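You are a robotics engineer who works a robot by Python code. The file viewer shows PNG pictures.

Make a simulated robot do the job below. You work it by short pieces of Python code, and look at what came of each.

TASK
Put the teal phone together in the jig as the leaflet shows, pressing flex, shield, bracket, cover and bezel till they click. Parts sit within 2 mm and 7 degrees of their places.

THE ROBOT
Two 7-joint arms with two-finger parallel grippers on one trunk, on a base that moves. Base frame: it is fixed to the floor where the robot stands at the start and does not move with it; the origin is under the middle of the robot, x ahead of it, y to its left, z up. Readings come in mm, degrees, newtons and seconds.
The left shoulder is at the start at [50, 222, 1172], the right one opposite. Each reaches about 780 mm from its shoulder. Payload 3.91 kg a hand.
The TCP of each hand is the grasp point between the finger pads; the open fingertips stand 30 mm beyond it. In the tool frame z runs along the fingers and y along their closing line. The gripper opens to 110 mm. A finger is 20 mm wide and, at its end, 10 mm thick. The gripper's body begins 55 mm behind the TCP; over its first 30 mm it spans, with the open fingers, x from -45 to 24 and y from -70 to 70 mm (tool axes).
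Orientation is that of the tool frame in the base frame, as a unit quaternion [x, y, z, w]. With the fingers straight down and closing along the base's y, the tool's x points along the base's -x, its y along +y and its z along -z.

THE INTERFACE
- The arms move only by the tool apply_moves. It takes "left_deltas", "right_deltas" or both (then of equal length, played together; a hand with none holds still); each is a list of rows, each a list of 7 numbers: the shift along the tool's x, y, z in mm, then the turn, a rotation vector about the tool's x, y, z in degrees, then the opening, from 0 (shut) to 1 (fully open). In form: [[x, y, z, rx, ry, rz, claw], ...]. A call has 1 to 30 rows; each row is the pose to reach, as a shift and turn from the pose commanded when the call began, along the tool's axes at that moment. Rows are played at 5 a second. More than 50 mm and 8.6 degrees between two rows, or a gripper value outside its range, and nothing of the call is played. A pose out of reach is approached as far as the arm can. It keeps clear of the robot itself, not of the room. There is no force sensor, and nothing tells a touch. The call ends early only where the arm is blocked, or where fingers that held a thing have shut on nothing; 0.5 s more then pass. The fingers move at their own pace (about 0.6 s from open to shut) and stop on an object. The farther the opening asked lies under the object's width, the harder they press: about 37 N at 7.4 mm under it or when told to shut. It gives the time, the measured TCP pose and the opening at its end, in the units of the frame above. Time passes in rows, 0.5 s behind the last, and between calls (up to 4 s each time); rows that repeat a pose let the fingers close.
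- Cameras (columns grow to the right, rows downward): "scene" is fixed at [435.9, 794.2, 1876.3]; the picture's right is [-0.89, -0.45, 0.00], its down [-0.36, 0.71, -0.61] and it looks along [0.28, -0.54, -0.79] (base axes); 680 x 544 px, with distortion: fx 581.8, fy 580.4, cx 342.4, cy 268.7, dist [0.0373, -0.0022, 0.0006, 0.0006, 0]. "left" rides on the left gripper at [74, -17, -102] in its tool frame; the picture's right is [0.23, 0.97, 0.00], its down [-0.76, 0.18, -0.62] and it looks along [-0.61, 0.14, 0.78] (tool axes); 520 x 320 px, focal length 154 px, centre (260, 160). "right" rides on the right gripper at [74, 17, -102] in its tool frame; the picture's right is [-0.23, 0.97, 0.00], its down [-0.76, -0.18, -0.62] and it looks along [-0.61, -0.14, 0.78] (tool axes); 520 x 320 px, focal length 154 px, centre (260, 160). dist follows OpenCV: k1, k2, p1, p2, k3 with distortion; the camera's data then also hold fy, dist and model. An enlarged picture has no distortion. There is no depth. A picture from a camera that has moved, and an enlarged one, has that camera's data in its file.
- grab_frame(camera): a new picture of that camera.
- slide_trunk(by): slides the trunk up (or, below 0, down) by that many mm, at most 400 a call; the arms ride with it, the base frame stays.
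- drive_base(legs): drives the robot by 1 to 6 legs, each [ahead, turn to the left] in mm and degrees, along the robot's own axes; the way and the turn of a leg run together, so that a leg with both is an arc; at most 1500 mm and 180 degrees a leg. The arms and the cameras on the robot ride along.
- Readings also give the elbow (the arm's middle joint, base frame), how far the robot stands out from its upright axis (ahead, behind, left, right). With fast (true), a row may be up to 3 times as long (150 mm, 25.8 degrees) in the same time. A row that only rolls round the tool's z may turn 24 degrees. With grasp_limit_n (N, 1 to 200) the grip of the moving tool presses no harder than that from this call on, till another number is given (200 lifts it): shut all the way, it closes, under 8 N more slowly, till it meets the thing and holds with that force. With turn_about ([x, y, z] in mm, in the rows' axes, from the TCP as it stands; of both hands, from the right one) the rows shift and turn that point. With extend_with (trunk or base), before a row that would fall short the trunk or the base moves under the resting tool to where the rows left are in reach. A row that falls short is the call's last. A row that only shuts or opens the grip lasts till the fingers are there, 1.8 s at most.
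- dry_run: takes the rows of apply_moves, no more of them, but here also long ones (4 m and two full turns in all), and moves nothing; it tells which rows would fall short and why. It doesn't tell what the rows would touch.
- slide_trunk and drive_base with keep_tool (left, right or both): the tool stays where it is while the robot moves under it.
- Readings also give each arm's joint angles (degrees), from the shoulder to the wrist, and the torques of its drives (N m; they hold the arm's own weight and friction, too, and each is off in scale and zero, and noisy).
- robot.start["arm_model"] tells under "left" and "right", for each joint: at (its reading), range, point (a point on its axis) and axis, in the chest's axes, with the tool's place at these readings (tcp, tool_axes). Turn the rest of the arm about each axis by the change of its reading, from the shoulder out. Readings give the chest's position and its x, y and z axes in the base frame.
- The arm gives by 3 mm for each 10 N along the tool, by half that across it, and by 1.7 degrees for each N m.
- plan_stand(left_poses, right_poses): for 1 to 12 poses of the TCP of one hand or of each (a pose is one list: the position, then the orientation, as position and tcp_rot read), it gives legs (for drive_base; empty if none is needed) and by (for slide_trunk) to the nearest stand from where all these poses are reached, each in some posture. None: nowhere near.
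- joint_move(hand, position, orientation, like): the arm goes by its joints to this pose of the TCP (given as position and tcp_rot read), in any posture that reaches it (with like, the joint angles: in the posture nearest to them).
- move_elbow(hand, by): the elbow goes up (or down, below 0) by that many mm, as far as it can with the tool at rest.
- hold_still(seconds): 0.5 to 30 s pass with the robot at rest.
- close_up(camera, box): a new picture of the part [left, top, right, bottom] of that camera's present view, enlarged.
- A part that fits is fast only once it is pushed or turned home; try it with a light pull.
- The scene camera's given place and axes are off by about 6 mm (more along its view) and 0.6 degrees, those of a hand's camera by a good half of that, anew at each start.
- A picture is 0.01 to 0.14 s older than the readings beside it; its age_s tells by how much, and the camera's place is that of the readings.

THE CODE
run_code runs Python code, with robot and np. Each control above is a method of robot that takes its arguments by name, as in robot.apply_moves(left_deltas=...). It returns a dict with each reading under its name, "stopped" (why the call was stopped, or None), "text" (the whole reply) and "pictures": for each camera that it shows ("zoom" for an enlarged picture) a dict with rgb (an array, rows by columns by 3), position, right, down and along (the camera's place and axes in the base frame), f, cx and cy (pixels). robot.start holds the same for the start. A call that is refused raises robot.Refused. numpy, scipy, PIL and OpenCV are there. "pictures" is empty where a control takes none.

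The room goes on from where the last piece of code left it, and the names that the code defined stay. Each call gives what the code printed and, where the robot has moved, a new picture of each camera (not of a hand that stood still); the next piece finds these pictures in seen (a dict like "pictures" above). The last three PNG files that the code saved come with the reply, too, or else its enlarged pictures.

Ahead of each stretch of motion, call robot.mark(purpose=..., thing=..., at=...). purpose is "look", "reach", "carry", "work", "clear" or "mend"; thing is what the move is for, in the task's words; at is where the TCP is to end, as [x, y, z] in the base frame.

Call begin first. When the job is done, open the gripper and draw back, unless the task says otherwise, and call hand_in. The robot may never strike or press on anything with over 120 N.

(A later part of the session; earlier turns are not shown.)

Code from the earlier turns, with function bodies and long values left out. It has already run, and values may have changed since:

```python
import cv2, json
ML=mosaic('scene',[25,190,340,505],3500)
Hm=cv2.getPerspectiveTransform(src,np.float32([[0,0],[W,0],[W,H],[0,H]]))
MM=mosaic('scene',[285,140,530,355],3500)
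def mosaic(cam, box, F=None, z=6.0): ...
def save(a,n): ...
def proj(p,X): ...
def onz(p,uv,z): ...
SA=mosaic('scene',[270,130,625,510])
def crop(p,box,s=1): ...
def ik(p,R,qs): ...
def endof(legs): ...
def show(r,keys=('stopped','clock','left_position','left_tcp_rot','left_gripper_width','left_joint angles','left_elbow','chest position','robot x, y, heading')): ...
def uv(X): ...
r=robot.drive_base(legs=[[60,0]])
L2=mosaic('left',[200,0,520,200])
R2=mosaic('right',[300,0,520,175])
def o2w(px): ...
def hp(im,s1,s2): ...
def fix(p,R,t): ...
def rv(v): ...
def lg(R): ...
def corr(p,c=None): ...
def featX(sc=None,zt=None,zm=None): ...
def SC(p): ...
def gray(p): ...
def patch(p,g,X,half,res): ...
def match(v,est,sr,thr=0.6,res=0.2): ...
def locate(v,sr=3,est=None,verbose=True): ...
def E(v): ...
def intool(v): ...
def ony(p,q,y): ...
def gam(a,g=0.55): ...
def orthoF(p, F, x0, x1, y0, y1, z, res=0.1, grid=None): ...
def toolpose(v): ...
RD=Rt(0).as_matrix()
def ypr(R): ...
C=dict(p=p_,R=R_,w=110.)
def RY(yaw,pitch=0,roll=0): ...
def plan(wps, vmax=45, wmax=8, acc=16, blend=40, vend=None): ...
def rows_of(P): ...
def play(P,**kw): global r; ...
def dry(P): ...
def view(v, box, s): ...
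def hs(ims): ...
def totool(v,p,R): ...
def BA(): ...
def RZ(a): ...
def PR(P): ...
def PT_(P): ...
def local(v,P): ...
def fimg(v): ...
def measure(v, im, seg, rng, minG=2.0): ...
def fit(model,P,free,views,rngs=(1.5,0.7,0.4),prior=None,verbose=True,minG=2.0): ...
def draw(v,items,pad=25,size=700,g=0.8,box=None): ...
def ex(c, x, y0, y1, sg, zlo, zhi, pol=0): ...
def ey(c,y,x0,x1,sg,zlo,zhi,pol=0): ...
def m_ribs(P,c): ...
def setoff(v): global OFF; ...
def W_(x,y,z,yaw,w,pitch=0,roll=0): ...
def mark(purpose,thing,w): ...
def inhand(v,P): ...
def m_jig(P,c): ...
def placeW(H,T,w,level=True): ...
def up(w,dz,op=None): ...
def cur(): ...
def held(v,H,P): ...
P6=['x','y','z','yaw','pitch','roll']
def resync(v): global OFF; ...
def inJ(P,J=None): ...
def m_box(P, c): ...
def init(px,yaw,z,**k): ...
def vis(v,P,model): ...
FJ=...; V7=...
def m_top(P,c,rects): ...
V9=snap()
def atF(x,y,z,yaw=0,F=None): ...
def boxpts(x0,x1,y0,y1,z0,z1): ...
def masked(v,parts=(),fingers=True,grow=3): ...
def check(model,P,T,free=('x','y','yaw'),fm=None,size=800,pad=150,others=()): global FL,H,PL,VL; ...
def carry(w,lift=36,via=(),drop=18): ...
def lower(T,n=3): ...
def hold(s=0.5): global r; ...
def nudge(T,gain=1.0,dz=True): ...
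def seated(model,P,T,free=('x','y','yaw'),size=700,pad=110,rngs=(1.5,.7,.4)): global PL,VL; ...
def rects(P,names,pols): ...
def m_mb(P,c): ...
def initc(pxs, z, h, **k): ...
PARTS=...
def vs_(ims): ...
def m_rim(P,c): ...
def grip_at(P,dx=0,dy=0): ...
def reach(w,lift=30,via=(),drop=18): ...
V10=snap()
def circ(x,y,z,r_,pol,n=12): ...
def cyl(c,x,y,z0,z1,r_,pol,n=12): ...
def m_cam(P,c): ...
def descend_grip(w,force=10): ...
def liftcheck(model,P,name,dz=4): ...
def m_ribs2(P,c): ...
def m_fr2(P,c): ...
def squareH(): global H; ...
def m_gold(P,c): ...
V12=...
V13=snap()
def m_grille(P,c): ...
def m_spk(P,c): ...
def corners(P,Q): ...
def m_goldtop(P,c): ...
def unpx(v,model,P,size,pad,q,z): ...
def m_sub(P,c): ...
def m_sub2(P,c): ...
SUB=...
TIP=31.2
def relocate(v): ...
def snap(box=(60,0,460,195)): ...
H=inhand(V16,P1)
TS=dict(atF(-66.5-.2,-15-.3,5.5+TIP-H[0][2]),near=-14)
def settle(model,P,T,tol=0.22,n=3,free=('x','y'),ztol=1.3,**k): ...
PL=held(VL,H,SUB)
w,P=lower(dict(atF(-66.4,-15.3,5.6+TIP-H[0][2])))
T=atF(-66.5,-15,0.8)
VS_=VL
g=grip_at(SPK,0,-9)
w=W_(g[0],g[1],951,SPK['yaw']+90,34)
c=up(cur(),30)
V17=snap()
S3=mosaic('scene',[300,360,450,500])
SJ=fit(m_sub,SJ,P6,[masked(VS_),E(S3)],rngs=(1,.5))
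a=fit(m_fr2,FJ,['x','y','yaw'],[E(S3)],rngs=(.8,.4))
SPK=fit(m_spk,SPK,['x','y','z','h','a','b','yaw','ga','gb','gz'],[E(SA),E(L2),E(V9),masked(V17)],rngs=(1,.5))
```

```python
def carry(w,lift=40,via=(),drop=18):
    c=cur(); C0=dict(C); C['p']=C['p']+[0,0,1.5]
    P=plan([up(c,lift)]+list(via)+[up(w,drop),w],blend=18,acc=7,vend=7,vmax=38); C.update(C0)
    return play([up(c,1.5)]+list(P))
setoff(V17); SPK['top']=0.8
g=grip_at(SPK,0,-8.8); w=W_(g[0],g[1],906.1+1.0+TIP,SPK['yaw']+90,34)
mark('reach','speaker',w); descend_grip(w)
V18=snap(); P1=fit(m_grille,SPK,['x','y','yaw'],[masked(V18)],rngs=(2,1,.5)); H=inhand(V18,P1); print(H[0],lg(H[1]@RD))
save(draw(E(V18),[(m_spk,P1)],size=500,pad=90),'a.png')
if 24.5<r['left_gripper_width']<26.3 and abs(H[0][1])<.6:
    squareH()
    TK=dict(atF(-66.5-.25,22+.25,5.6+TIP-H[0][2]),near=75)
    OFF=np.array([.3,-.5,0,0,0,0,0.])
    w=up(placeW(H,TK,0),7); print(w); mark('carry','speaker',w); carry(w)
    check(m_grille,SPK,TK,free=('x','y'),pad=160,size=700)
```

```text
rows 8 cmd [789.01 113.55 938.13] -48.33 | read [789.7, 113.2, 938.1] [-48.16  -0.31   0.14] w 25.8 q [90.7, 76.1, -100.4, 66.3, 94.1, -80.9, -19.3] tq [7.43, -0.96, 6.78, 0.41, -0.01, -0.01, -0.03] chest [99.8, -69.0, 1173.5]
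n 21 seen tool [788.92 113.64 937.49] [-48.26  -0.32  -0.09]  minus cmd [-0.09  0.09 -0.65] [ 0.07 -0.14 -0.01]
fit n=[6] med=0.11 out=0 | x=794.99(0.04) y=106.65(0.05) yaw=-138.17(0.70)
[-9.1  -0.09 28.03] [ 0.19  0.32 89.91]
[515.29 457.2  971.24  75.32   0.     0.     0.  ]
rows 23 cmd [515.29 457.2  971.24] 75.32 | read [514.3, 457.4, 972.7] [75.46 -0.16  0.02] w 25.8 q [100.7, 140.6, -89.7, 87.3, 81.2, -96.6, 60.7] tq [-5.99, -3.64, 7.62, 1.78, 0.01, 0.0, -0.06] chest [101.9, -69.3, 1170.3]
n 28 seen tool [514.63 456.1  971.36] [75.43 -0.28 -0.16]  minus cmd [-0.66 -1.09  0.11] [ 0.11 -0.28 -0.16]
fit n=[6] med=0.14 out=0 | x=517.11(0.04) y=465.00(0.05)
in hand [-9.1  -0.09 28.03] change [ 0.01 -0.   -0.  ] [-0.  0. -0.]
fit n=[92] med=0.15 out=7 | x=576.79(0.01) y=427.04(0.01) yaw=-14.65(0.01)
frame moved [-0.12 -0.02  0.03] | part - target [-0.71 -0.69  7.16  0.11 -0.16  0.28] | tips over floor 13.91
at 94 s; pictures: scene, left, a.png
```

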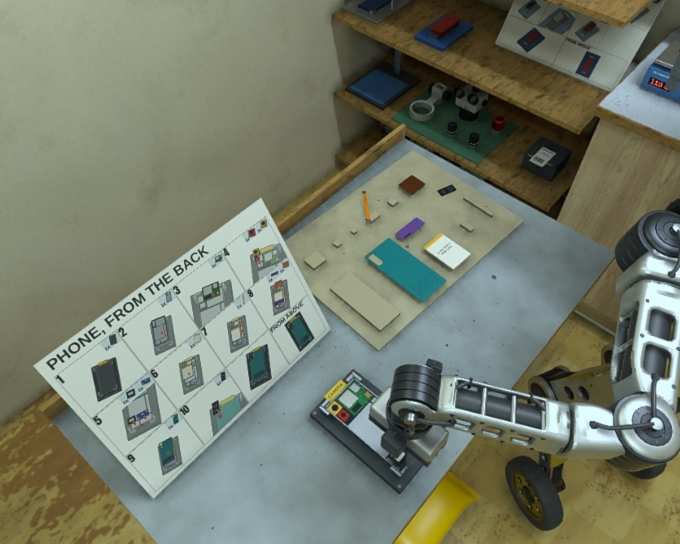

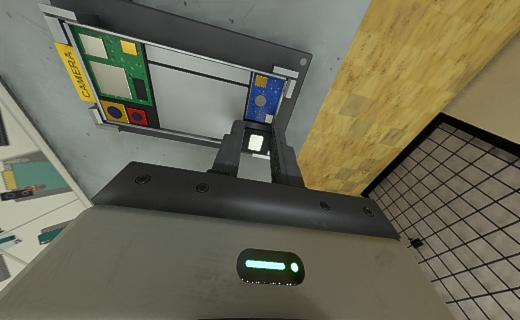

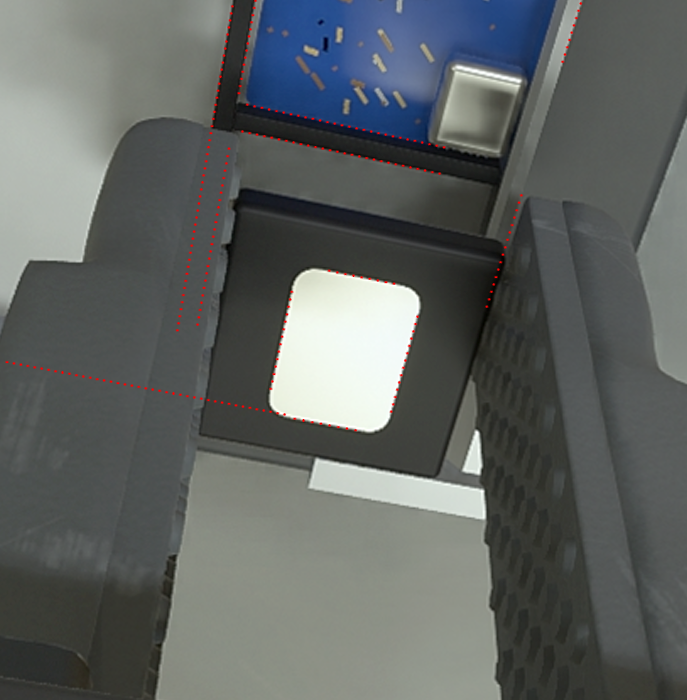

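```python
w,P=lower(TK); mark('carry','speaker',w); play(P)
check(m_grille,SPK,TK,free=('x','y'),pad=160,size=500)
if settle(m_grille,SPK,TK,tol=0.5,n=2,ztol=1.6,pad=160,size=500):
    w=up(cur(),0,31.5); mark('clear','speaker',w); play([w])
    T=atF(-66.5,22,3.4)
    seated(m_grille,SPK,T); VK=VL
    save(draw(E(VL),[(m_spk,dict(SPK,**T))],size=600,pad=70),'a.png')
```

```text
rows 3 cmd [516.15 457.68 964.08] 75.21 | read [516.0, 458.1, 964.6] [75.46 -0.16  0.02] w 25.8 q [101.2, 140.6, -90.8, 86.9, 80.9, -95.7, 60.5] tq [-5.57, -3.47, 7.45, 2.1, -0.02, 0.05, -0.02] chest [101.9, -69.3, 1170.3]
n 25 seen tool [515.13 456.65 964.49] [75.38 -0.26 -0.12]  minus cmd [-1.01 -1.03  0.41] [ 0.18 -0.26 -0.12]
fit n=[6] med=0.14 out=0 | x=517.60(0.04) y=465.54(0.05)
in hand [-9.1  -0.09 28.03] change [ 0. -0. -0.] [ 0. -0. -0.]
fit n=[91] med=0.14 out=4 | x=576.78(0.01) y=427.02(0.01) yaw=-14.66(0.01)
frame moved [-0.11 -0.05  0.03] | part - target [-0.38 -0.04  0.29  0.07 -0.12  0.26] | tips over floor 7.05
rows 1 cmd [516.15 457.68 964.08] 75.21 | read [515.9, 458.0, 964.5] [75.46 -0.16  0.02] w 31.5 q [101.2, 140.6, -90.8, 87.0, 80.9, -95.7, 60.5] tq [-6.1, -4.01, 7.55, 1.74, 0.04, -0.01, -0.04] chest [101.9, -69.3, 1170.3]
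n 22 seen tool [515.06 456.63 964.41] [75.39 -0.24 -0.14]  minus cmd [-1.09 -1.04  0.33] [ 0.19 -0.24 -0.14]
fit n=[6] med=0.04 out=0 | x=518.03(0.04) y=464.86(0.05) yaw=-14.99(0.69)
part - place [-0.05 -0.34  0.   -0.3   0.    0.  ]
at 95 s; pictures: scene, left, a.png
```

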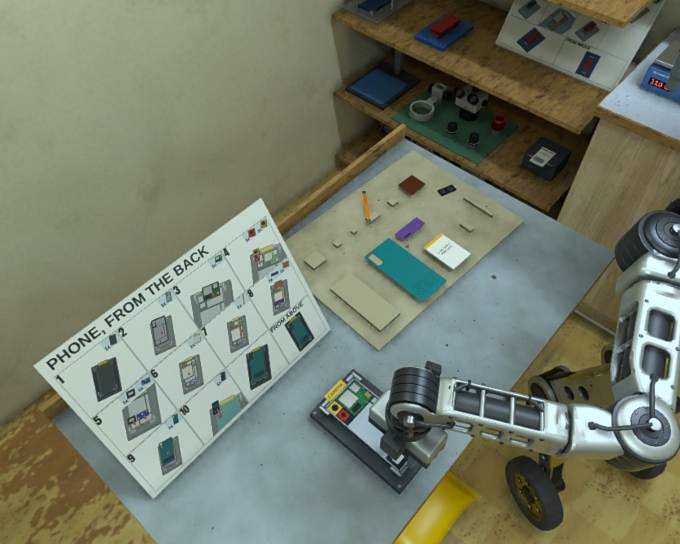

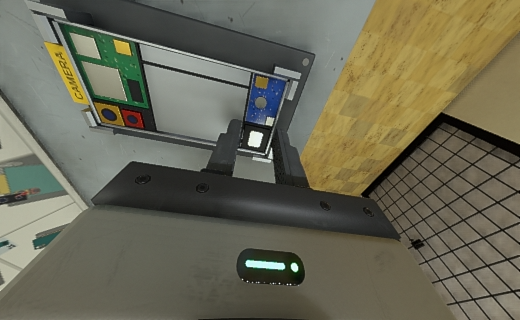

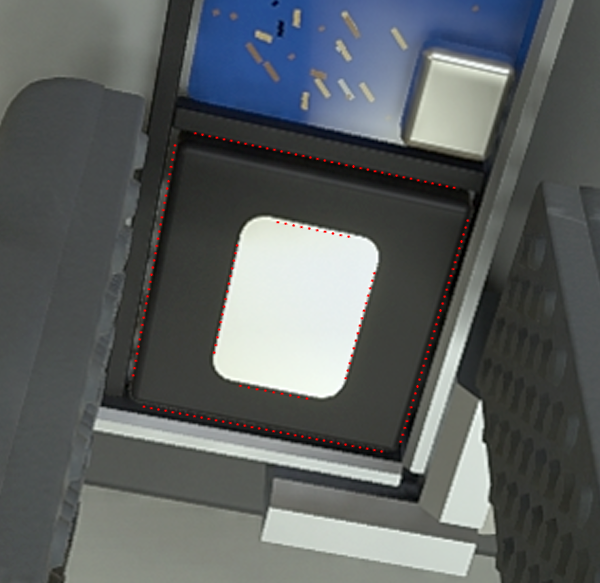

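```python
BAT=dict(PARTS['batt'],m=3)
OFF=np.array([.8,-1.2,0,0,0,0,0]); w=W_(BAT['x'],BAT['y'],961,BAT['yaw'],67)
mark('reach','battery',w); reach(w)
V19=snap(); S3=mosaic('scene',[300,360,450,500])
T=atF(-66.5,22,3.4); KJ=fit(m_grille,dict(SPK,**T),['x','y','z','yaw'],[masked(VK),E(S3)],rngs=(1,.5)); print('speaker',inJ(KJ,T))
def m_bat(P,c):
    a,b,h=P['a'],P['b'],P['h']; xs=P['xs']
    return [ex(c,a,-b+3,b-3,1,-h,0,[-1,-.5,1]),ex(c,-a,-b+3,b-3,-1,-h,0,-1),ey(c,b,-a+3,xs-1,1,-h,0,-1),ey(c,-b,-a+3,xs-1,-1,-h,0,-1),([xs,-b+3,P['zs']],[xs,b-3,P['zs']],[1,0,0],[0,0,-1])]
BAT.update(xs=33.4,zs=0.1)
BAT=fit(m_bat,BAT,['x','y','z','h','a','b','yaw','xs','zs'],[E(SA),E(L2),E(V10),masked(V19)],rngs=(1.5,.5))
save(hs([draw(E(V19),[(m_bat,BAT)],size=700,pad=100),draw(E(S3),[(m_fr2,FJ)],size=800,pad=40)]),'a.png')
```

```text
rows 18 cmd [604.46  12.15 961.  ] -18.45 | read [604.2, 11.4, 962.3] [-18.3    0.02   0.11] w 65.5 q [95.3, 86.8, -99.8, 119.2, 88.0, -86.1, 53.3] tq [4.99, -2.04, 7.08, 1.0, -0.03, 0.04, -0.03] chest [101.9, -69.3, 1170.7]
n 44 seen tool [604.25  11.51 960.67] [-18.3   -0.1    0.02]  minus cmd [-0.21 -0.64 -0.33] [ 0.15 -0.1   0.02]
fit n=[6, 4] med=0.08 out=0 | x=518.05(0.03) y=465.05(0.05) z=930.54(0.10) yaw=-15.00(0.72)
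speaker [-0.07 -0.15 -0.3  -0.31  0.    0.  ]
fit n=[31, 28, 60, 59] med=0.09 out=0 | x=605.22(0.03) y=10.91(0.01) z=918.24(0.08) h=3.63(0.15) a=40.44(0.04) b=28.94(0.02) yaw=-18.46(0.02) xs=33.38(0.16) zs=0.17(0.23)
at 99 s; pictures: scene, left, a.png
```

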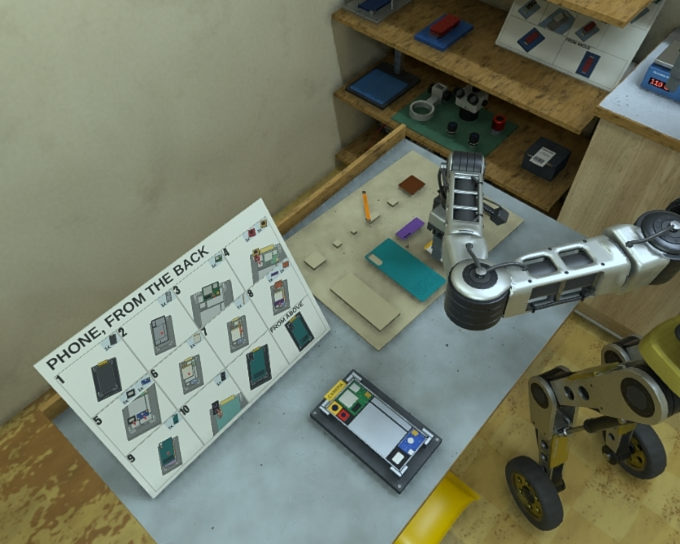

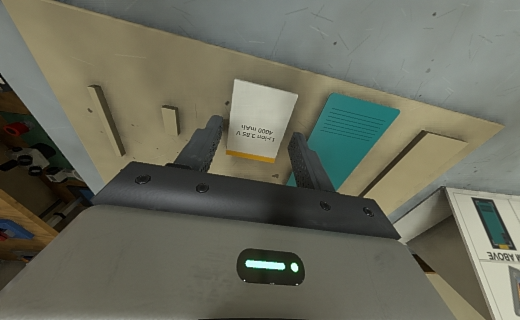

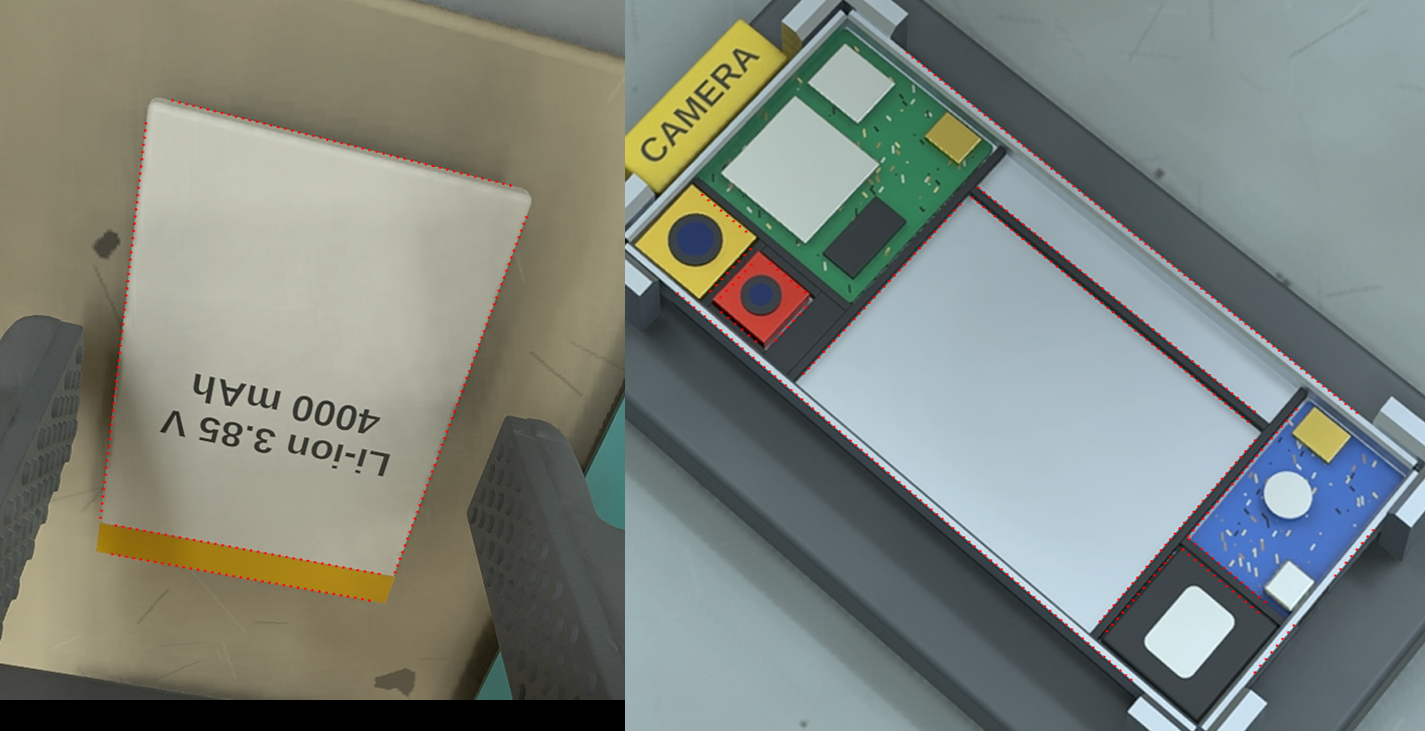

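```python
setoff(V19)
w=W_(BAT['x'],BAT['y'],914.2+TIP,BAT['yaw'],67)
mark('reach','battery',w); descend_grip(w,15)
V20=snap(); P1=fit(m_bat,BAT,['x','y','yaw'],[masked(V20)],rngs=(2,1,.5)); H=inhand(V20,P1); print(H[0],lg(H[1]@RD))
if 56.5<r['left_gripper_width']<58.3 and liftcheck(m_bat,BAT,'battery'):
    squareH()
    TB=atF(-10,6.5+.2,5.6+TIP-H[0][2])
    OFF=np.array([-.5,0,0,0,0,0,0.])
    w=up(placeW(H,TB,0),6); mark('carry','battery',w); carry(w,lift=32)
    check(m_bat,BAT,TB,pad=80,size=700)
```

```text
rows 8 cmd [605.44  11.55 945.73] -18.61 | read [605.4, 11.4, 945.4] [-18.64  -0.09   0.13] w 57.2 q [93.4, 86.2, -100.8, 118.6, 86.5, -83.4, 53.0] tq [5.2, -1.3, 7.04, 1.26, 0.03, -0.02, -0.04] chest [101.9, -69.3, 1170.7]
n 32 seen tool [605.68  10.45 945.83] [-18.68  -0.15   0.  ]  minus cmd [ 0.24 -1.11  0.1 ] [-0.07 -0.25  0.02]
fit n=[50] med=0.04 out=1 | x=605.13(0.01) y=10.48(0.02) yaw=-18.45(0.03)
[ 0.6  -0.14 27.59] [ 0.    0.15 -0.23]
rows 3 cmd [605.44  11.55 949.73] -18.61 | read [605.5, 10.9, 950.0] [-18.64   0.02   0.11] w 57.2 q [93.7, 86.5, -100.4, 118.8, 86.8, -84.0, 52.9] tq [5.53, -2.14, 7.54, 0.89, 0.08, -0.07, -0.04] chest [101.9, -69.3, 1170.7]
n 32 seen tool [605.39  11.2  948.89] [-18.67  -0.19   0.  ]  minus cmd [-0.05 -0.35 -0.84] [-0.06 -0.29  0.02]
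fit n=[50] med=0.05 out=1 | x=604.85(0.01) y=11.23(0.02) yaw=-18.44(0.03)
slip [ 0. -0. -0.]
rows 19 cmd [570.05 436.04 970.24] -14.68 | read [569.9, 436.5, 972.2] [-14.7    0.03   0.23] w 57.2 q [97.7, 131.2, -91.6, 82.7, 84.2, -93.3, -24.4] tq [-3.89, -3.98, 7.55, 1.23, -0.02, 0.03, -0.06] chest [100.8, -70.3, 1171.0]
n 66 seen tool [570.12 436.23 970.74] [-14.85  -0.12   0.19]  minus cmd [0.06 0.19 0.5 ] [-0.17 -0.12  0.19]
fit n=[48] med=0.78 out=10 | x=569.78(0.05) y=436.26(0.03) yaw=-14.65(0.05)
in hand [ 0.39 -0.14 27.59] change [-0.22  0.    0.  ] [-0.   0.  -0.2]
fit n=[64] med=0.37 out=3 | x=576.95(0.01) y=427.07(0.04) yaw=-14.79(0.04)
frame moved [ 0.03  0.04 -0.11] | part - target [ 0.77  0.42  6.5   0.03 -0.12  0.19] | tips over floor 13.3
at 106 s; pictures: scene, left, a.png
```

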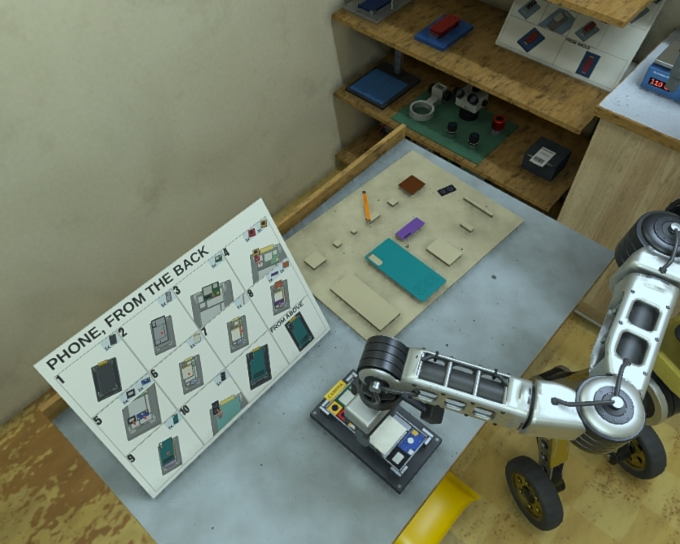

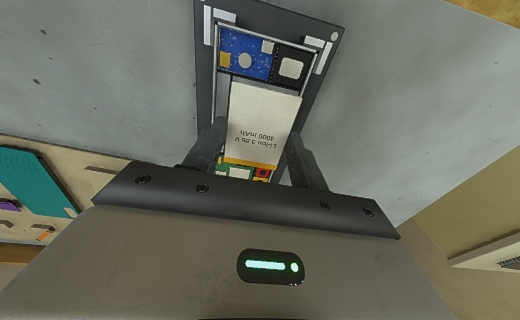

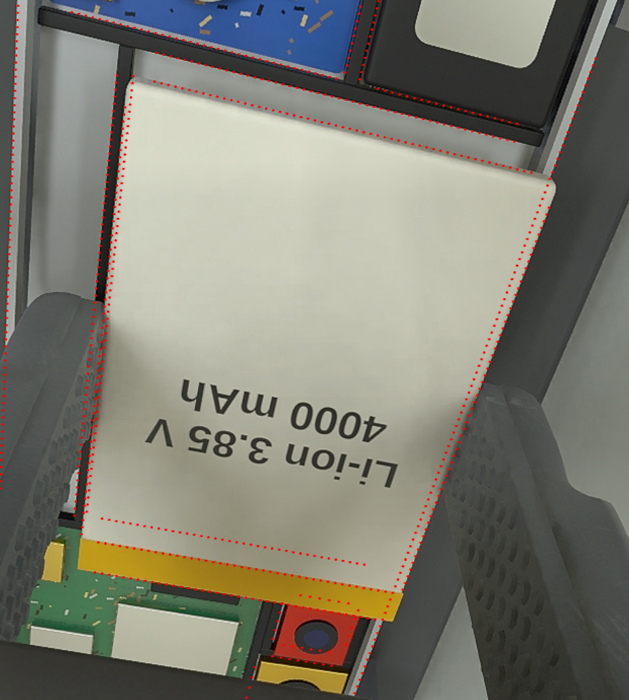

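```python
def slip(v0,v1,P0,inset=2.5):
    e=masked(v0,grow=5); m=np.zeros(e['mask'].shape,np.uint8)
    cv2.fillConvexPoly(m,cv2.convexHull(np.int32(proj(local(e,P0),boxpts(-P0['a']+inset,P0['a']-inset,-P0['b']+inset,P0['b']-inset,0,0)))),1); m&=1-e['mask']
    h,w=m.shape; b=cv2.warpAffine(v1['rgb'],np.array([[1,0,v0['cx']-v1['cx']],[0,1,v0['cy']-v1['cy']]]),(w,h),flags=cv2.INTER_CUBIC)
    cc,M=cv2.findTransformECC(hp(b,1,4),hp(v0['rgb'],1,4),np.eye(2,3,dtype=np.float32),cv2.MOTION_TRANSLATION,(3,50,1e-5),m,1)
    print('slip px',M[:,2],'cc',round(cc,2))
def check2(P,T,size=600,pad=100,model=None):
    global VL,PL
    VL=snap(box=(60,0,480,195)); PL=held(VL,H,P); p,R=toolpose(VL); setoff(VL)
    print('part - target',inJ(PL,T),'| tips over floor',round(p[2]-TIP-FJ['z'],2))
    save(draw(E(VL),[(model or m_box,PL)],size=size,pad=pad),'a.png')
def settle2(P,T,tol=0.3,n=3,ztol=1.5,**k):
    for i in range(n+1):
        e=inJ(PL,T); ang=abs(np.radians(e[3]))*max(P['a'],P['b'])
        if abs(e[0])<tol and abs(e[1])<tol and ang<tol and e[2]<ztol: return True
        if i==n: return False
        nudge(T,1.0,dz=e[2]>ztol or e[2]<-0.3); check2(P,T,**k)
slip(V20,VL,P1); H=inhand(V20,P1); PL=held(VL,H,BAT); print(inJ(PL,TB))
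w,P=lower(TB); mark('carry','battery',w); play(P)
check2(BAT,TB)
if settle2(BAT,TB,tol=0.35,n=2):
    w=up(cur(),0,63.5); mark('clear','battery',w); play([w])
    T=atF(-10,6.5,3.9)
    seated(m_bat,BAT,T,size=600,pad=60); VB=VL
```

```text
slip px [ 0.05 -0.19] cc 1.0
[0.55 0.42 6.5  0.07 0.04 0.19]
rows 3 cmd [569.41 435.77 963.74] -14.75 | read [570.7, 435.7, 964.7] [-14.82   0.03   0.23] w 57.2 q [98.0, 131.5, -92.8, 82.9, 84.0, -92.4, -24.3] tq [-3.96, -2.82, 7.58, 1.68, -0.04, 0.05, -0.02] chest [100.8, -70.2, 1171.0]
n 65 seen tool [569.36 435.86 964.46] [-14.86  -0.09   0.18]  minus cmd [-0.05  0.09  0.72] [-0.1  -0.09  0.18]
part - target [-0.09 -0.13  0.22  0.06  0.06  0.18] | tips over floor 5.82
rows 1 cmd [569.41 435.77 963.74] -14.75 | read [570.7, 435.7, 964.6] [-14.7    0.03   0.23] w 63.4 q [98.0, 131.5, -92.8, 82.9, 84.0, -92.4, -24.3] tq [-4.46, -3.72, 7.66, 1.39, 0.02, -0.03, -0.04] chest [100.8, -70.2, 1171.0]
n 62 seen tool [569.21 435.91 964.22] [-14.85  -0.1    0.18]  minus cmd [-0.21  0.14  0.47] [-0.1  -0.1   0.18]
fit n=[60] med=0.53 out=0 | x=568.72(0.02) y=435.82(0.02) yaw=-14.77(0.05)
part - place [-0.15 -0.08  0.   -0.08  0.    0.  ]
at 108 s; pictures: scene, left, a.png
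```

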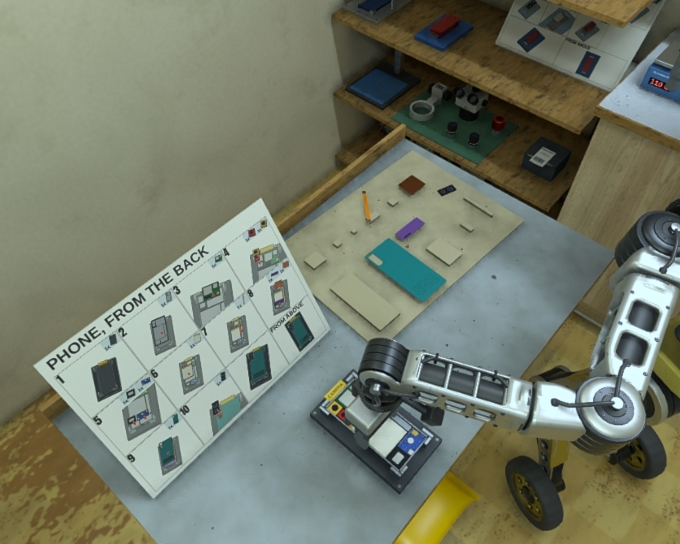

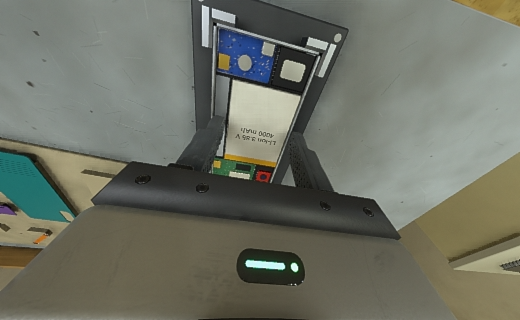

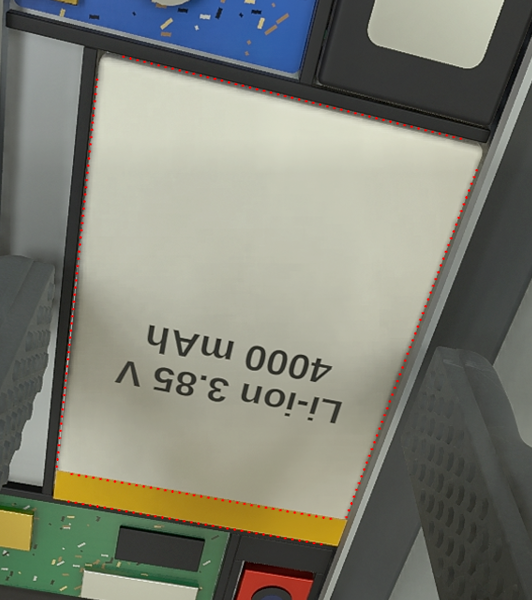

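```python
A=onz(E(SA),proj(SA,o2w((938,234))),916); B=onz(E(SA),proj(SA,o2w((1089,136))),908); print(A,B,np.linalg.norm(B-A))
d=B-A; c=(A+B)/2
FLX=dict(x=c[0],y=c[1],z=c[2],yaw=np.degrees(np.arctan2(d[1],d[0])),pitch=np.degrees(np.arcsin(-d[2]/np.linalg.norm(d))),roll=0.,a=np.linalg.norm(d)/2,b=4,h=1)
def around(v,X,mm,size=420):
    e=E(v); u=proj(e,X); rad=mm*e['f']/((X-e['position'])@e['along']); return gam(crop(e,[u[0]-rad,u[1]-rad,u[0]+rad,u[1]+rad],size/2/rad)['rgb'],.8)
save(vs_([hs([around(SA,A,18),around(V9,A,20),around(V17,A,28),around(R2,A,25)]),hs([around(SA,B,18),around(V9,B,20),around(V13,B,20),around(V13,c,110)])]),'a.png')
```

```text
[785.07  11.6  916.  ] [842.64 -78.6  908.  ] 107.31147000668254
at 108 s; pictures: a.png
```

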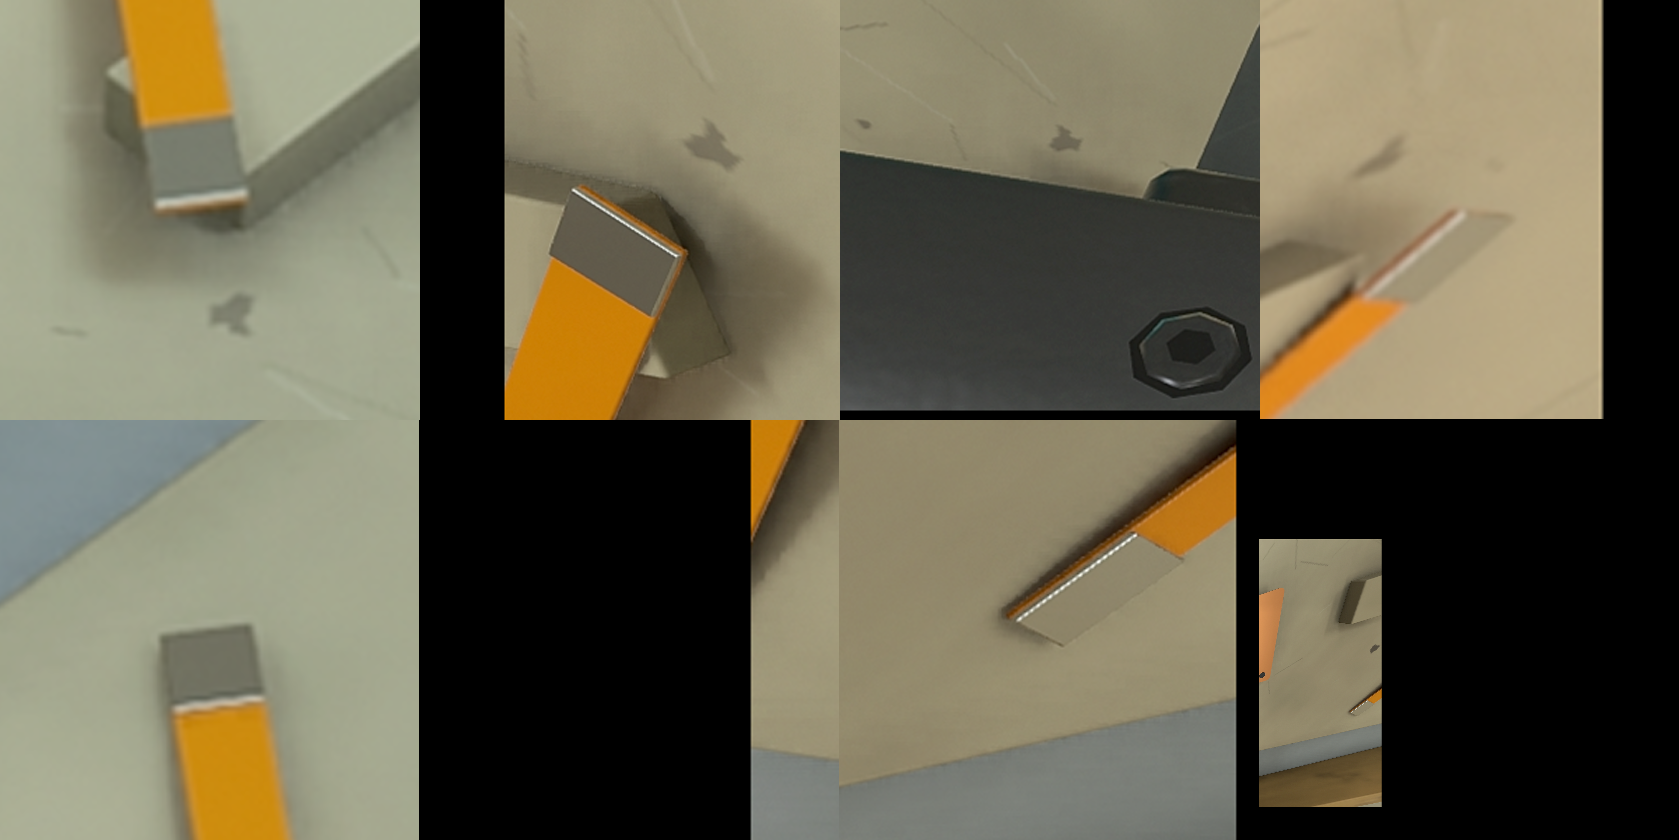

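```python
def m_flex(P,c):
    a,b,h,l,t=P['a'],P['b'],P['h'],P['l'],P['top']; o=[-1,-.3,1]
    S=[ey(c,s*b,-a+l+1,a-l-1,s,-h,0,o) for s in (1,-1)]
    for s in (1,-1):
        S+=[ex(c,s*(a-l),-b+.8,b-.8,-s,0,t,[1,.3,-1]),ex(c,s*a,-b+.8,b-.8,s,-h,t,o if (c[0]-s*a)*s>0 else 0)]
        S+=[ex(c,s*a,-b+.8,b-.8,s,0,0,[0,-.5,-1]) if (c[0]-s*a)*s>0.3*c[2] else None]
    return S
FLX.update(l=9,top=.7,h=.7,z=FLX['z']-.5)
FLX=fit(m_flex,FLX,['x','y','z','yaw','pitch','a','b','h','l','top'],[E(v) for v in (SA,V7,V9,V12,V13,R2)],rngs=(2,1,.5),prior=dict(h=.3,top=.3))
im=draw(E(SA),[(m_flex,FLX)],size=900,pad=12)
def lf(box,s): return cv2.warpPerspective(ML['rgb'],np.array([[s,0,-s*box[0]],[0,s,-s*box[1]],[0,0,1]])@Hm,(int((box[2]-box[0])*s),int((box[3]-box[1])*s)),flags=cv2.INTER_CUBIC)
save(hs([lf([2370,970,2800,1425],2.6),im]),'a.png')
```

```text
fit n=[17, 30, 19, 5, 2, 27] med=0.18 out=16 | x=814.48(0.03) y=-33.46(0.05) z=912.21(0.06) yaw=-57.81(0.04) pitch=5.36(0.07) a=53.89(0.06) b=3.89(0.02) h=0.82(0.07) l=9.88(0.06) top=0.47(0.08)
at 108 s; pictures: a.png
```

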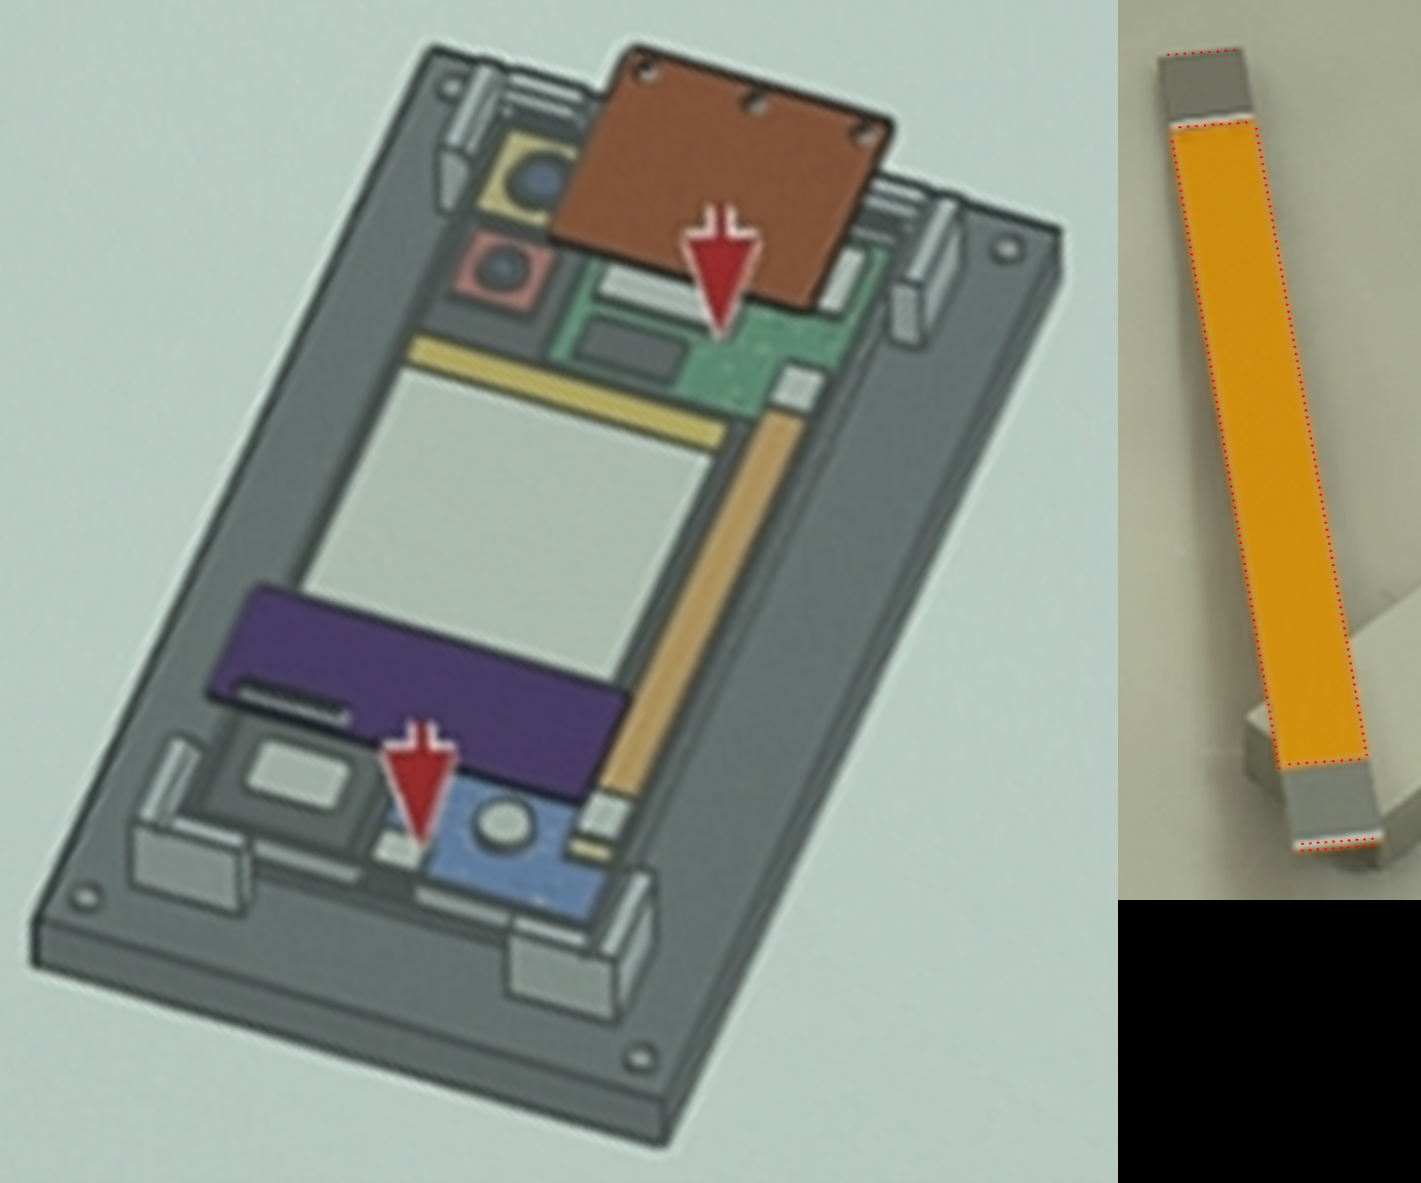

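```python
U=np.array([(87,898),(638,1057),(1007,248),(452,88),(501,268),(541,180),(504,823),(299,773)],float)
X=np.array([(-94,51,-10.9),(-94,-51,-10.9),(92,-51,-10.9),(92,51,-10.9),(48,26,4.7),(68,26,4.7),(-63.6,-15,3.3),(-66.5,22,3.8)])
Aff=np.linalg.lstsq(np.c_[X,np.ones(8)],U,rcond=None)[0]; print(Aff.T,np.abs(np.c_[X,np.ones(8)]@Aff-U).max())
def back(u,z): return np.linalg.solve(Aff[:2].T,np.array(u,float)-Aff[3]-z*Aff[2])
print('caps',back((799,388),3.3),back((605,816),3.3))
sh=np.mean([(630,42),(897,120),(812,312),(548,236)],0); bk=np.mean([(259,583),(632,692),(581,803),(207,695)],0)
for z in (38,40,42,44,46): print(z,back(sh,z),back(bk,z))
print('arrows',back((721,340),4.5),back((421,853),4.5))
save(hs([lf([180,1580,640,2050],1.8),lf([900,1660,1500,2050],1.4)]),'a.png')
save(hs([lf([1590,1470,2130,2040],1.5),lf([2410,1520,2750,2040],2)]),'b.png')
```

```text
[[  1.97  -5.42   0.01 548.1 ]
 [ -4.35  -1.57  -3.3  532.41]] 1.6901023381481082
caps [ 41.88 -31.06] [-56.51 -31.02]
38 [ 56.81 -11.31] [-65.76  -0.14]
40 [ 55.47 -11.8 ] [-67.1   -0.63]
42 [ 54.12 -12.28] [-68.45  -1.11]
44 [ 52.78 -12.77] [-69.79  -1.6 ]
46 [ 51.44 -13.25] [-71.13  -2.08]
arrows [ 46.24 -15.08] [-75.65  -4.03]
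at 108 s; pictures: a.png, b.png
```

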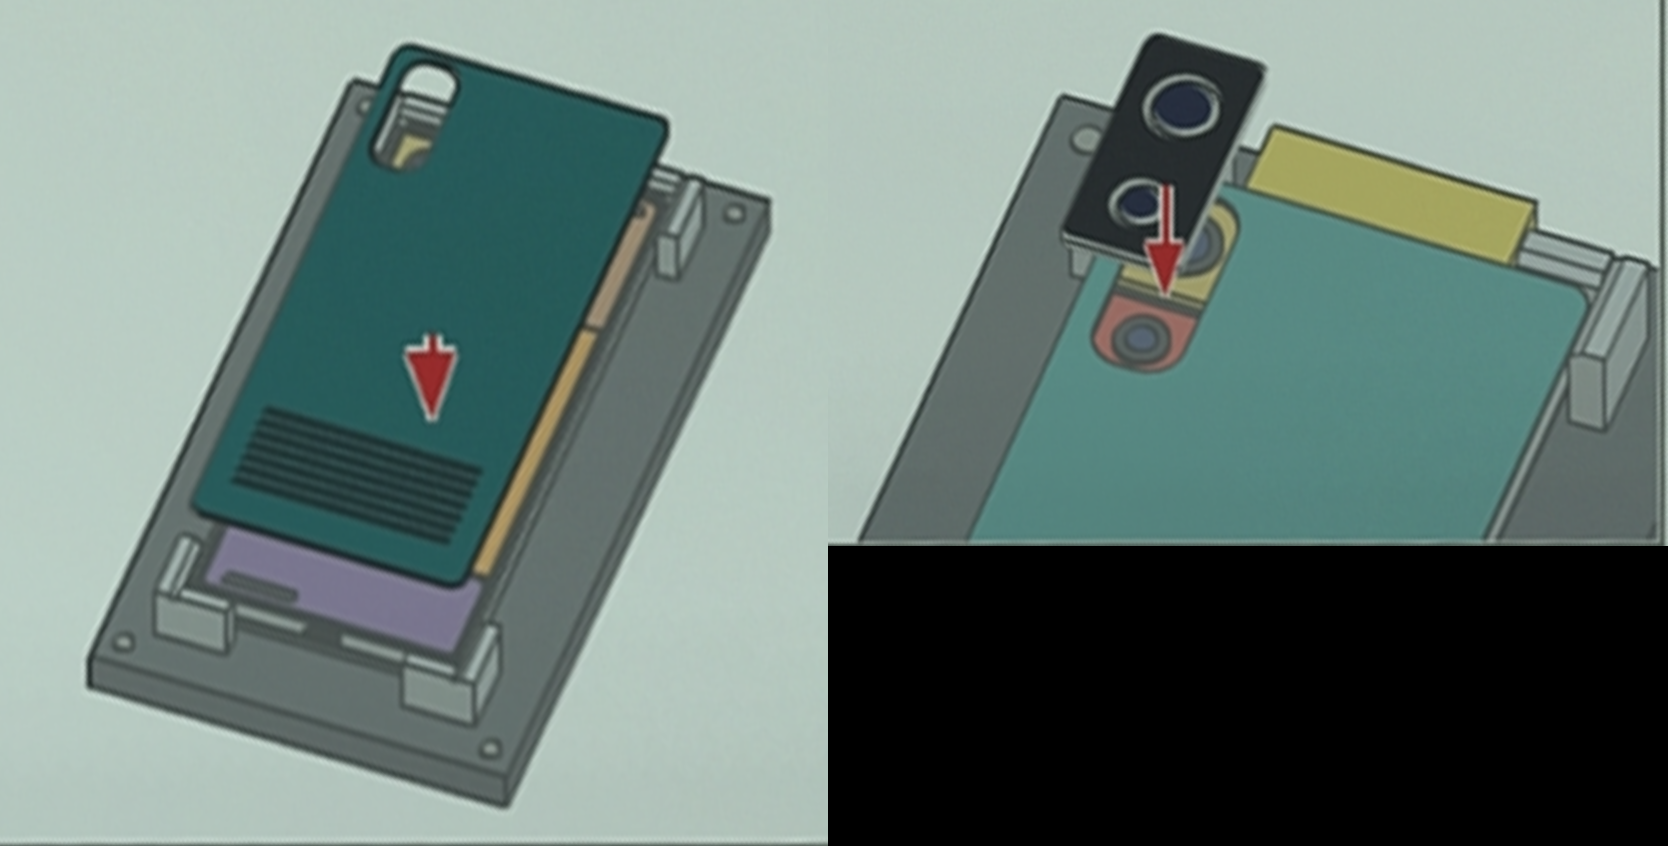

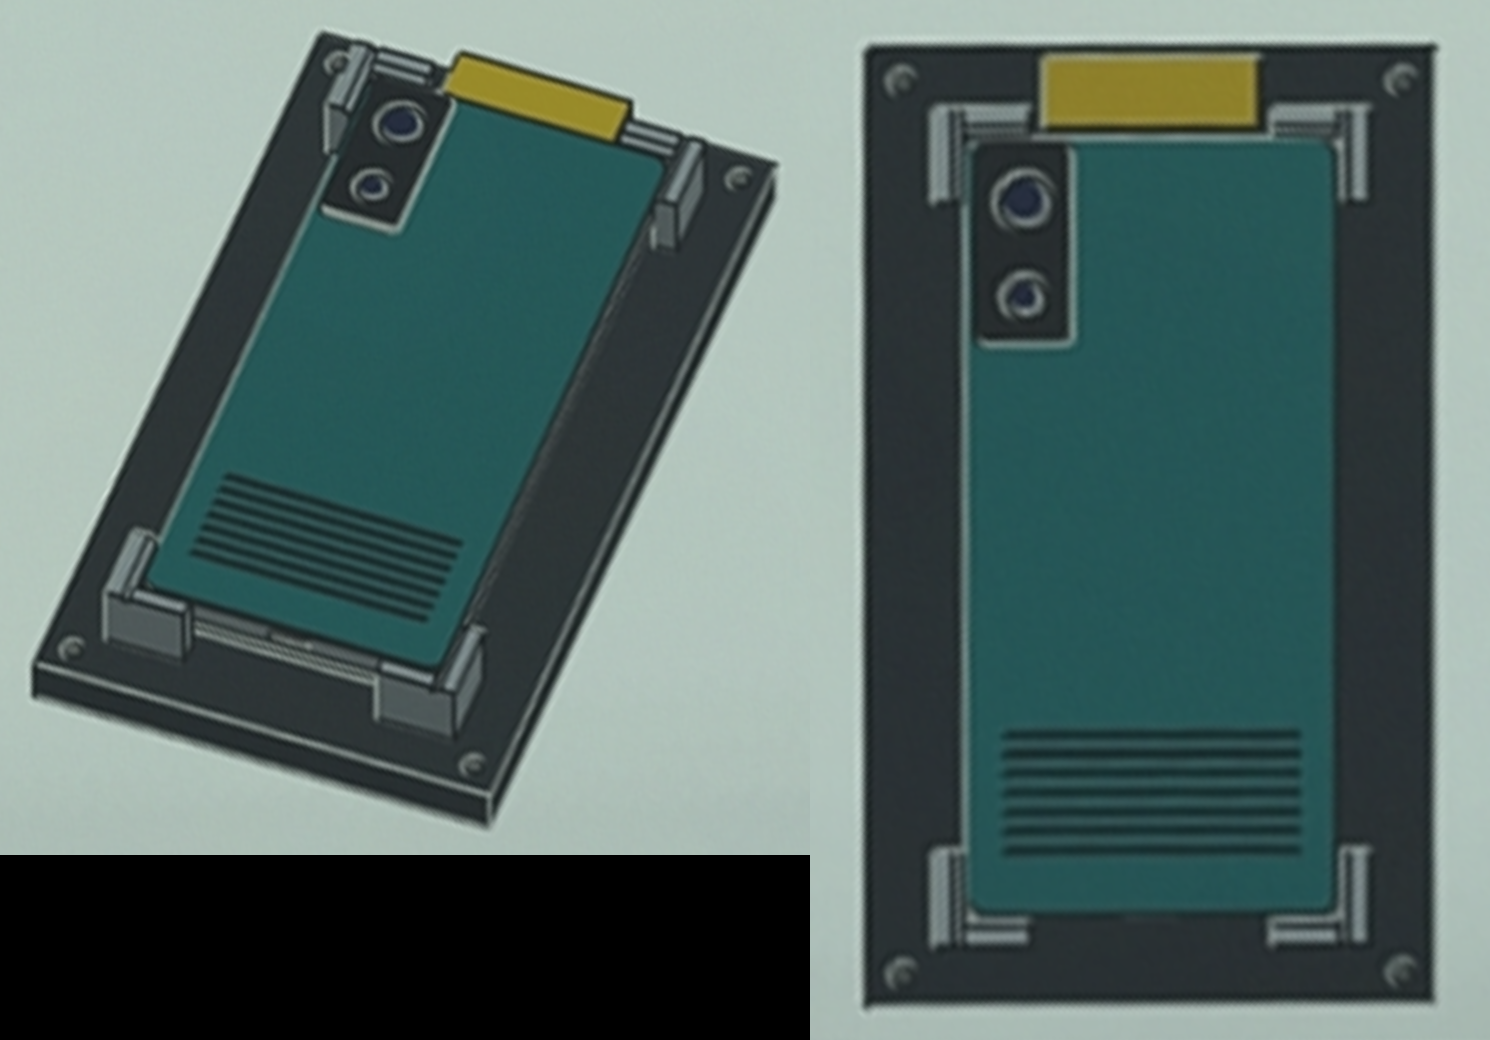

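```python
R_c=initc([(950,232),(957,208),(1008,226),(1000,250)],914.1,8,inner=True); R_c['yaw']=-18.45
mm=E(MM); print('rest corners in flex axes',[PR(dict(FLX,pitch=0)).T@(onz(mm,q,914.1)-PT_(FLX)) for q in [(540,427),(572,448)]])
def WH(P,dx,dy,dz,op,dyaw=0):
    p=PT_(P)+PR(P)@[dx,dy,dz]; return W_(*p,P['yaw']+dyaw,op,P['pitch'],P['roll'])
OFF=np.array([.5,-.5,0,0,0,0,0]); w=WH(FLX,0,0,45,16)
mark('reach','flex',w); reach(w)
V21=snap(); S3=mosaic('scene',[300,360,450,500])
T=atF(-10,6.5,3.9); BJ=fit(m_bat,dict(BAT,**T,h=0.5),P6,[masked(VB),E(S3)],rngs=(1,.5)); print('battery',inJ(BJ,T))
a=fit(m_rim,FJ,['x','y','yaw'],[E(S3),masked(VB)],rngs=(.6,.4)); print(inJ(a,FJ))
FLX=fit(m_flex,FLX,['x','y','z','yaw','pitch','a','b','h','l','top'],[E(v) for v in (SA,V7,V9,V12,R2)]+[masked(V21)],rngs=(1,.5),prior=dict(h=.3,top=.3))
save(draw(E(V21),[(m_flex,FLX)],size=800,pad=130),'a.png')
```

```text
rest corners in flex axes [array([-17.2 , -17.17,   1.89]), array([-28.85, -27.67,   1.89])]
rows 18 cmd [816.22 -36.51 957.02] -57.81 | read [814.3, -36.9, 957.1] [-58.04   5.24   0.24] w 16.2 q [89.0, 47.4, -95.6, 42.9, 92.0, -90.0, -23.3] tq [11.8, 0.28, 4.99, 0.69, -0.09, -0.02, 0.0] chest [100.9, -69.4, 1174.4]
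n 61 seen tool [816.46 -36.72 956.34] [-57.89   5.17   0.06]  minus cmd [ 0.24 -0.21 -0.67] [-0.08 -0.19  0.06]
fit n=[60, 45] med=0.41 out=1 | x=568.62(0.03) y=435.80(0.02) z=931.42(0.08) yaw=-14.63(0.04) pitch=0.03(0.10) roll=0.37(0.15)
battery [-0.24 -0.13  0.08  0.06  0.03  0.37]
fit n=[28, 24] med=0.17 out=0 | x=576.90(0.01) y=427.08(0.02) yaw=-14.67(0.02)
[-0.01  0.04  0.    0.01  0.    0.  ]
fit n=[17, 31, 20, 5, 27, 22] med=0.18 out=18 | x=814.45(0.02) y=-33.57(0.04) z=912.02(0.04) yaw=-57.79(0.03) pitch=5.32(0.05) a=53.75(0.05) b=3.90(0.01) h=0.79(0.05) l=9.66(0.08) top=0.63(0.07)
at 112 s; pictures: scene, left, a.png
```

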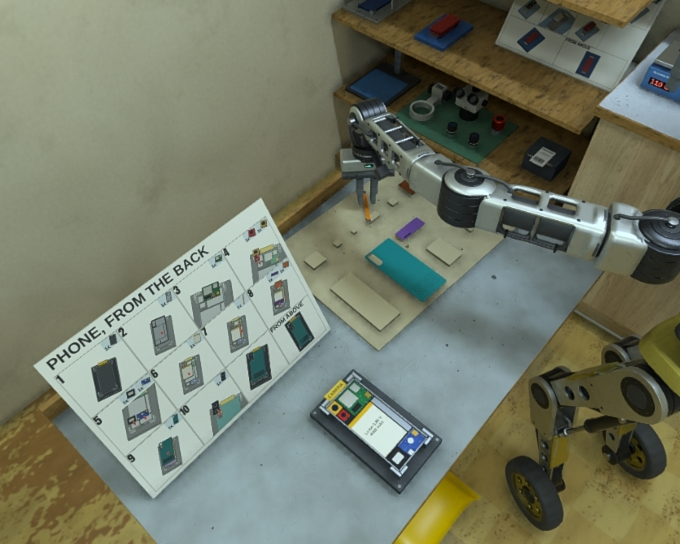

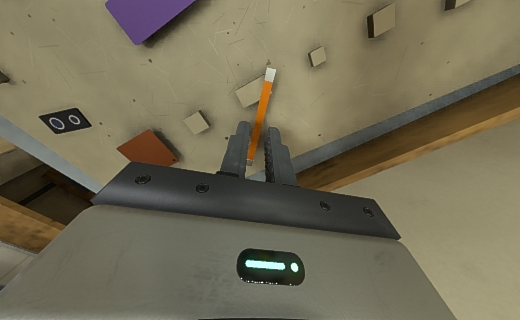

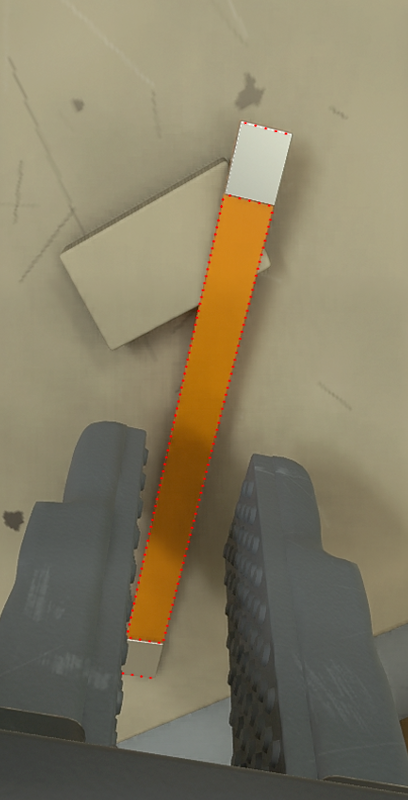

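```python
setoff(V21)
w=WH(FLX,0,0,28.9,16); mark('reach','flex',w); descend_grip(w,9)
V22=snap(); P1=fit(m_flex,FLX,['x','y','z','yaw','pitch'],[masked(V22)],rngs=(2,1,.5)); H=inhand(V22,P1); print(H[0],lg(H[1]@RD))
S4=mosaic('scene',[330,170,400,240])
save(hs([draw(E(V22),[(m_flex,P1)],size=800,pad=100),draw(E(S4),[(m_flex,P1)],size=800,pad=40)]),'a.png')
```

```text
rows 8 cmd [815.63 -35.62 941.47] -57.71 | read [815.0, -34.7, 940.8] [-57.7    5.69  -0.12] w 7.4 q [86.9, 47.0, -95.2, 42.0, 92.0, -88.6, -23.6] tq [11.94, -0.68, 4.73, 0.23, -0.02, -0.12, -0.06] chest [101.0, -69.4, 1174.4]
n 53 seen tool [815.61 -35.94 939.91] [-57.82   5.49  -0.18]  minus cmd [-0.02 -0.31 -1.56] [-0.11 -0.02 -0.12]
fit n=[14] med=0.28 out=2 | x=813.65(0.13) y=-32.98(0.49) z=911.33(1.57) yaw=-57.48(0.41) pitch=9.02(3.06)
[ 0.8   0.   28.79] [-0.14  3.53 -0.34]
at 114 s; pictures: scene, left, a.png
```

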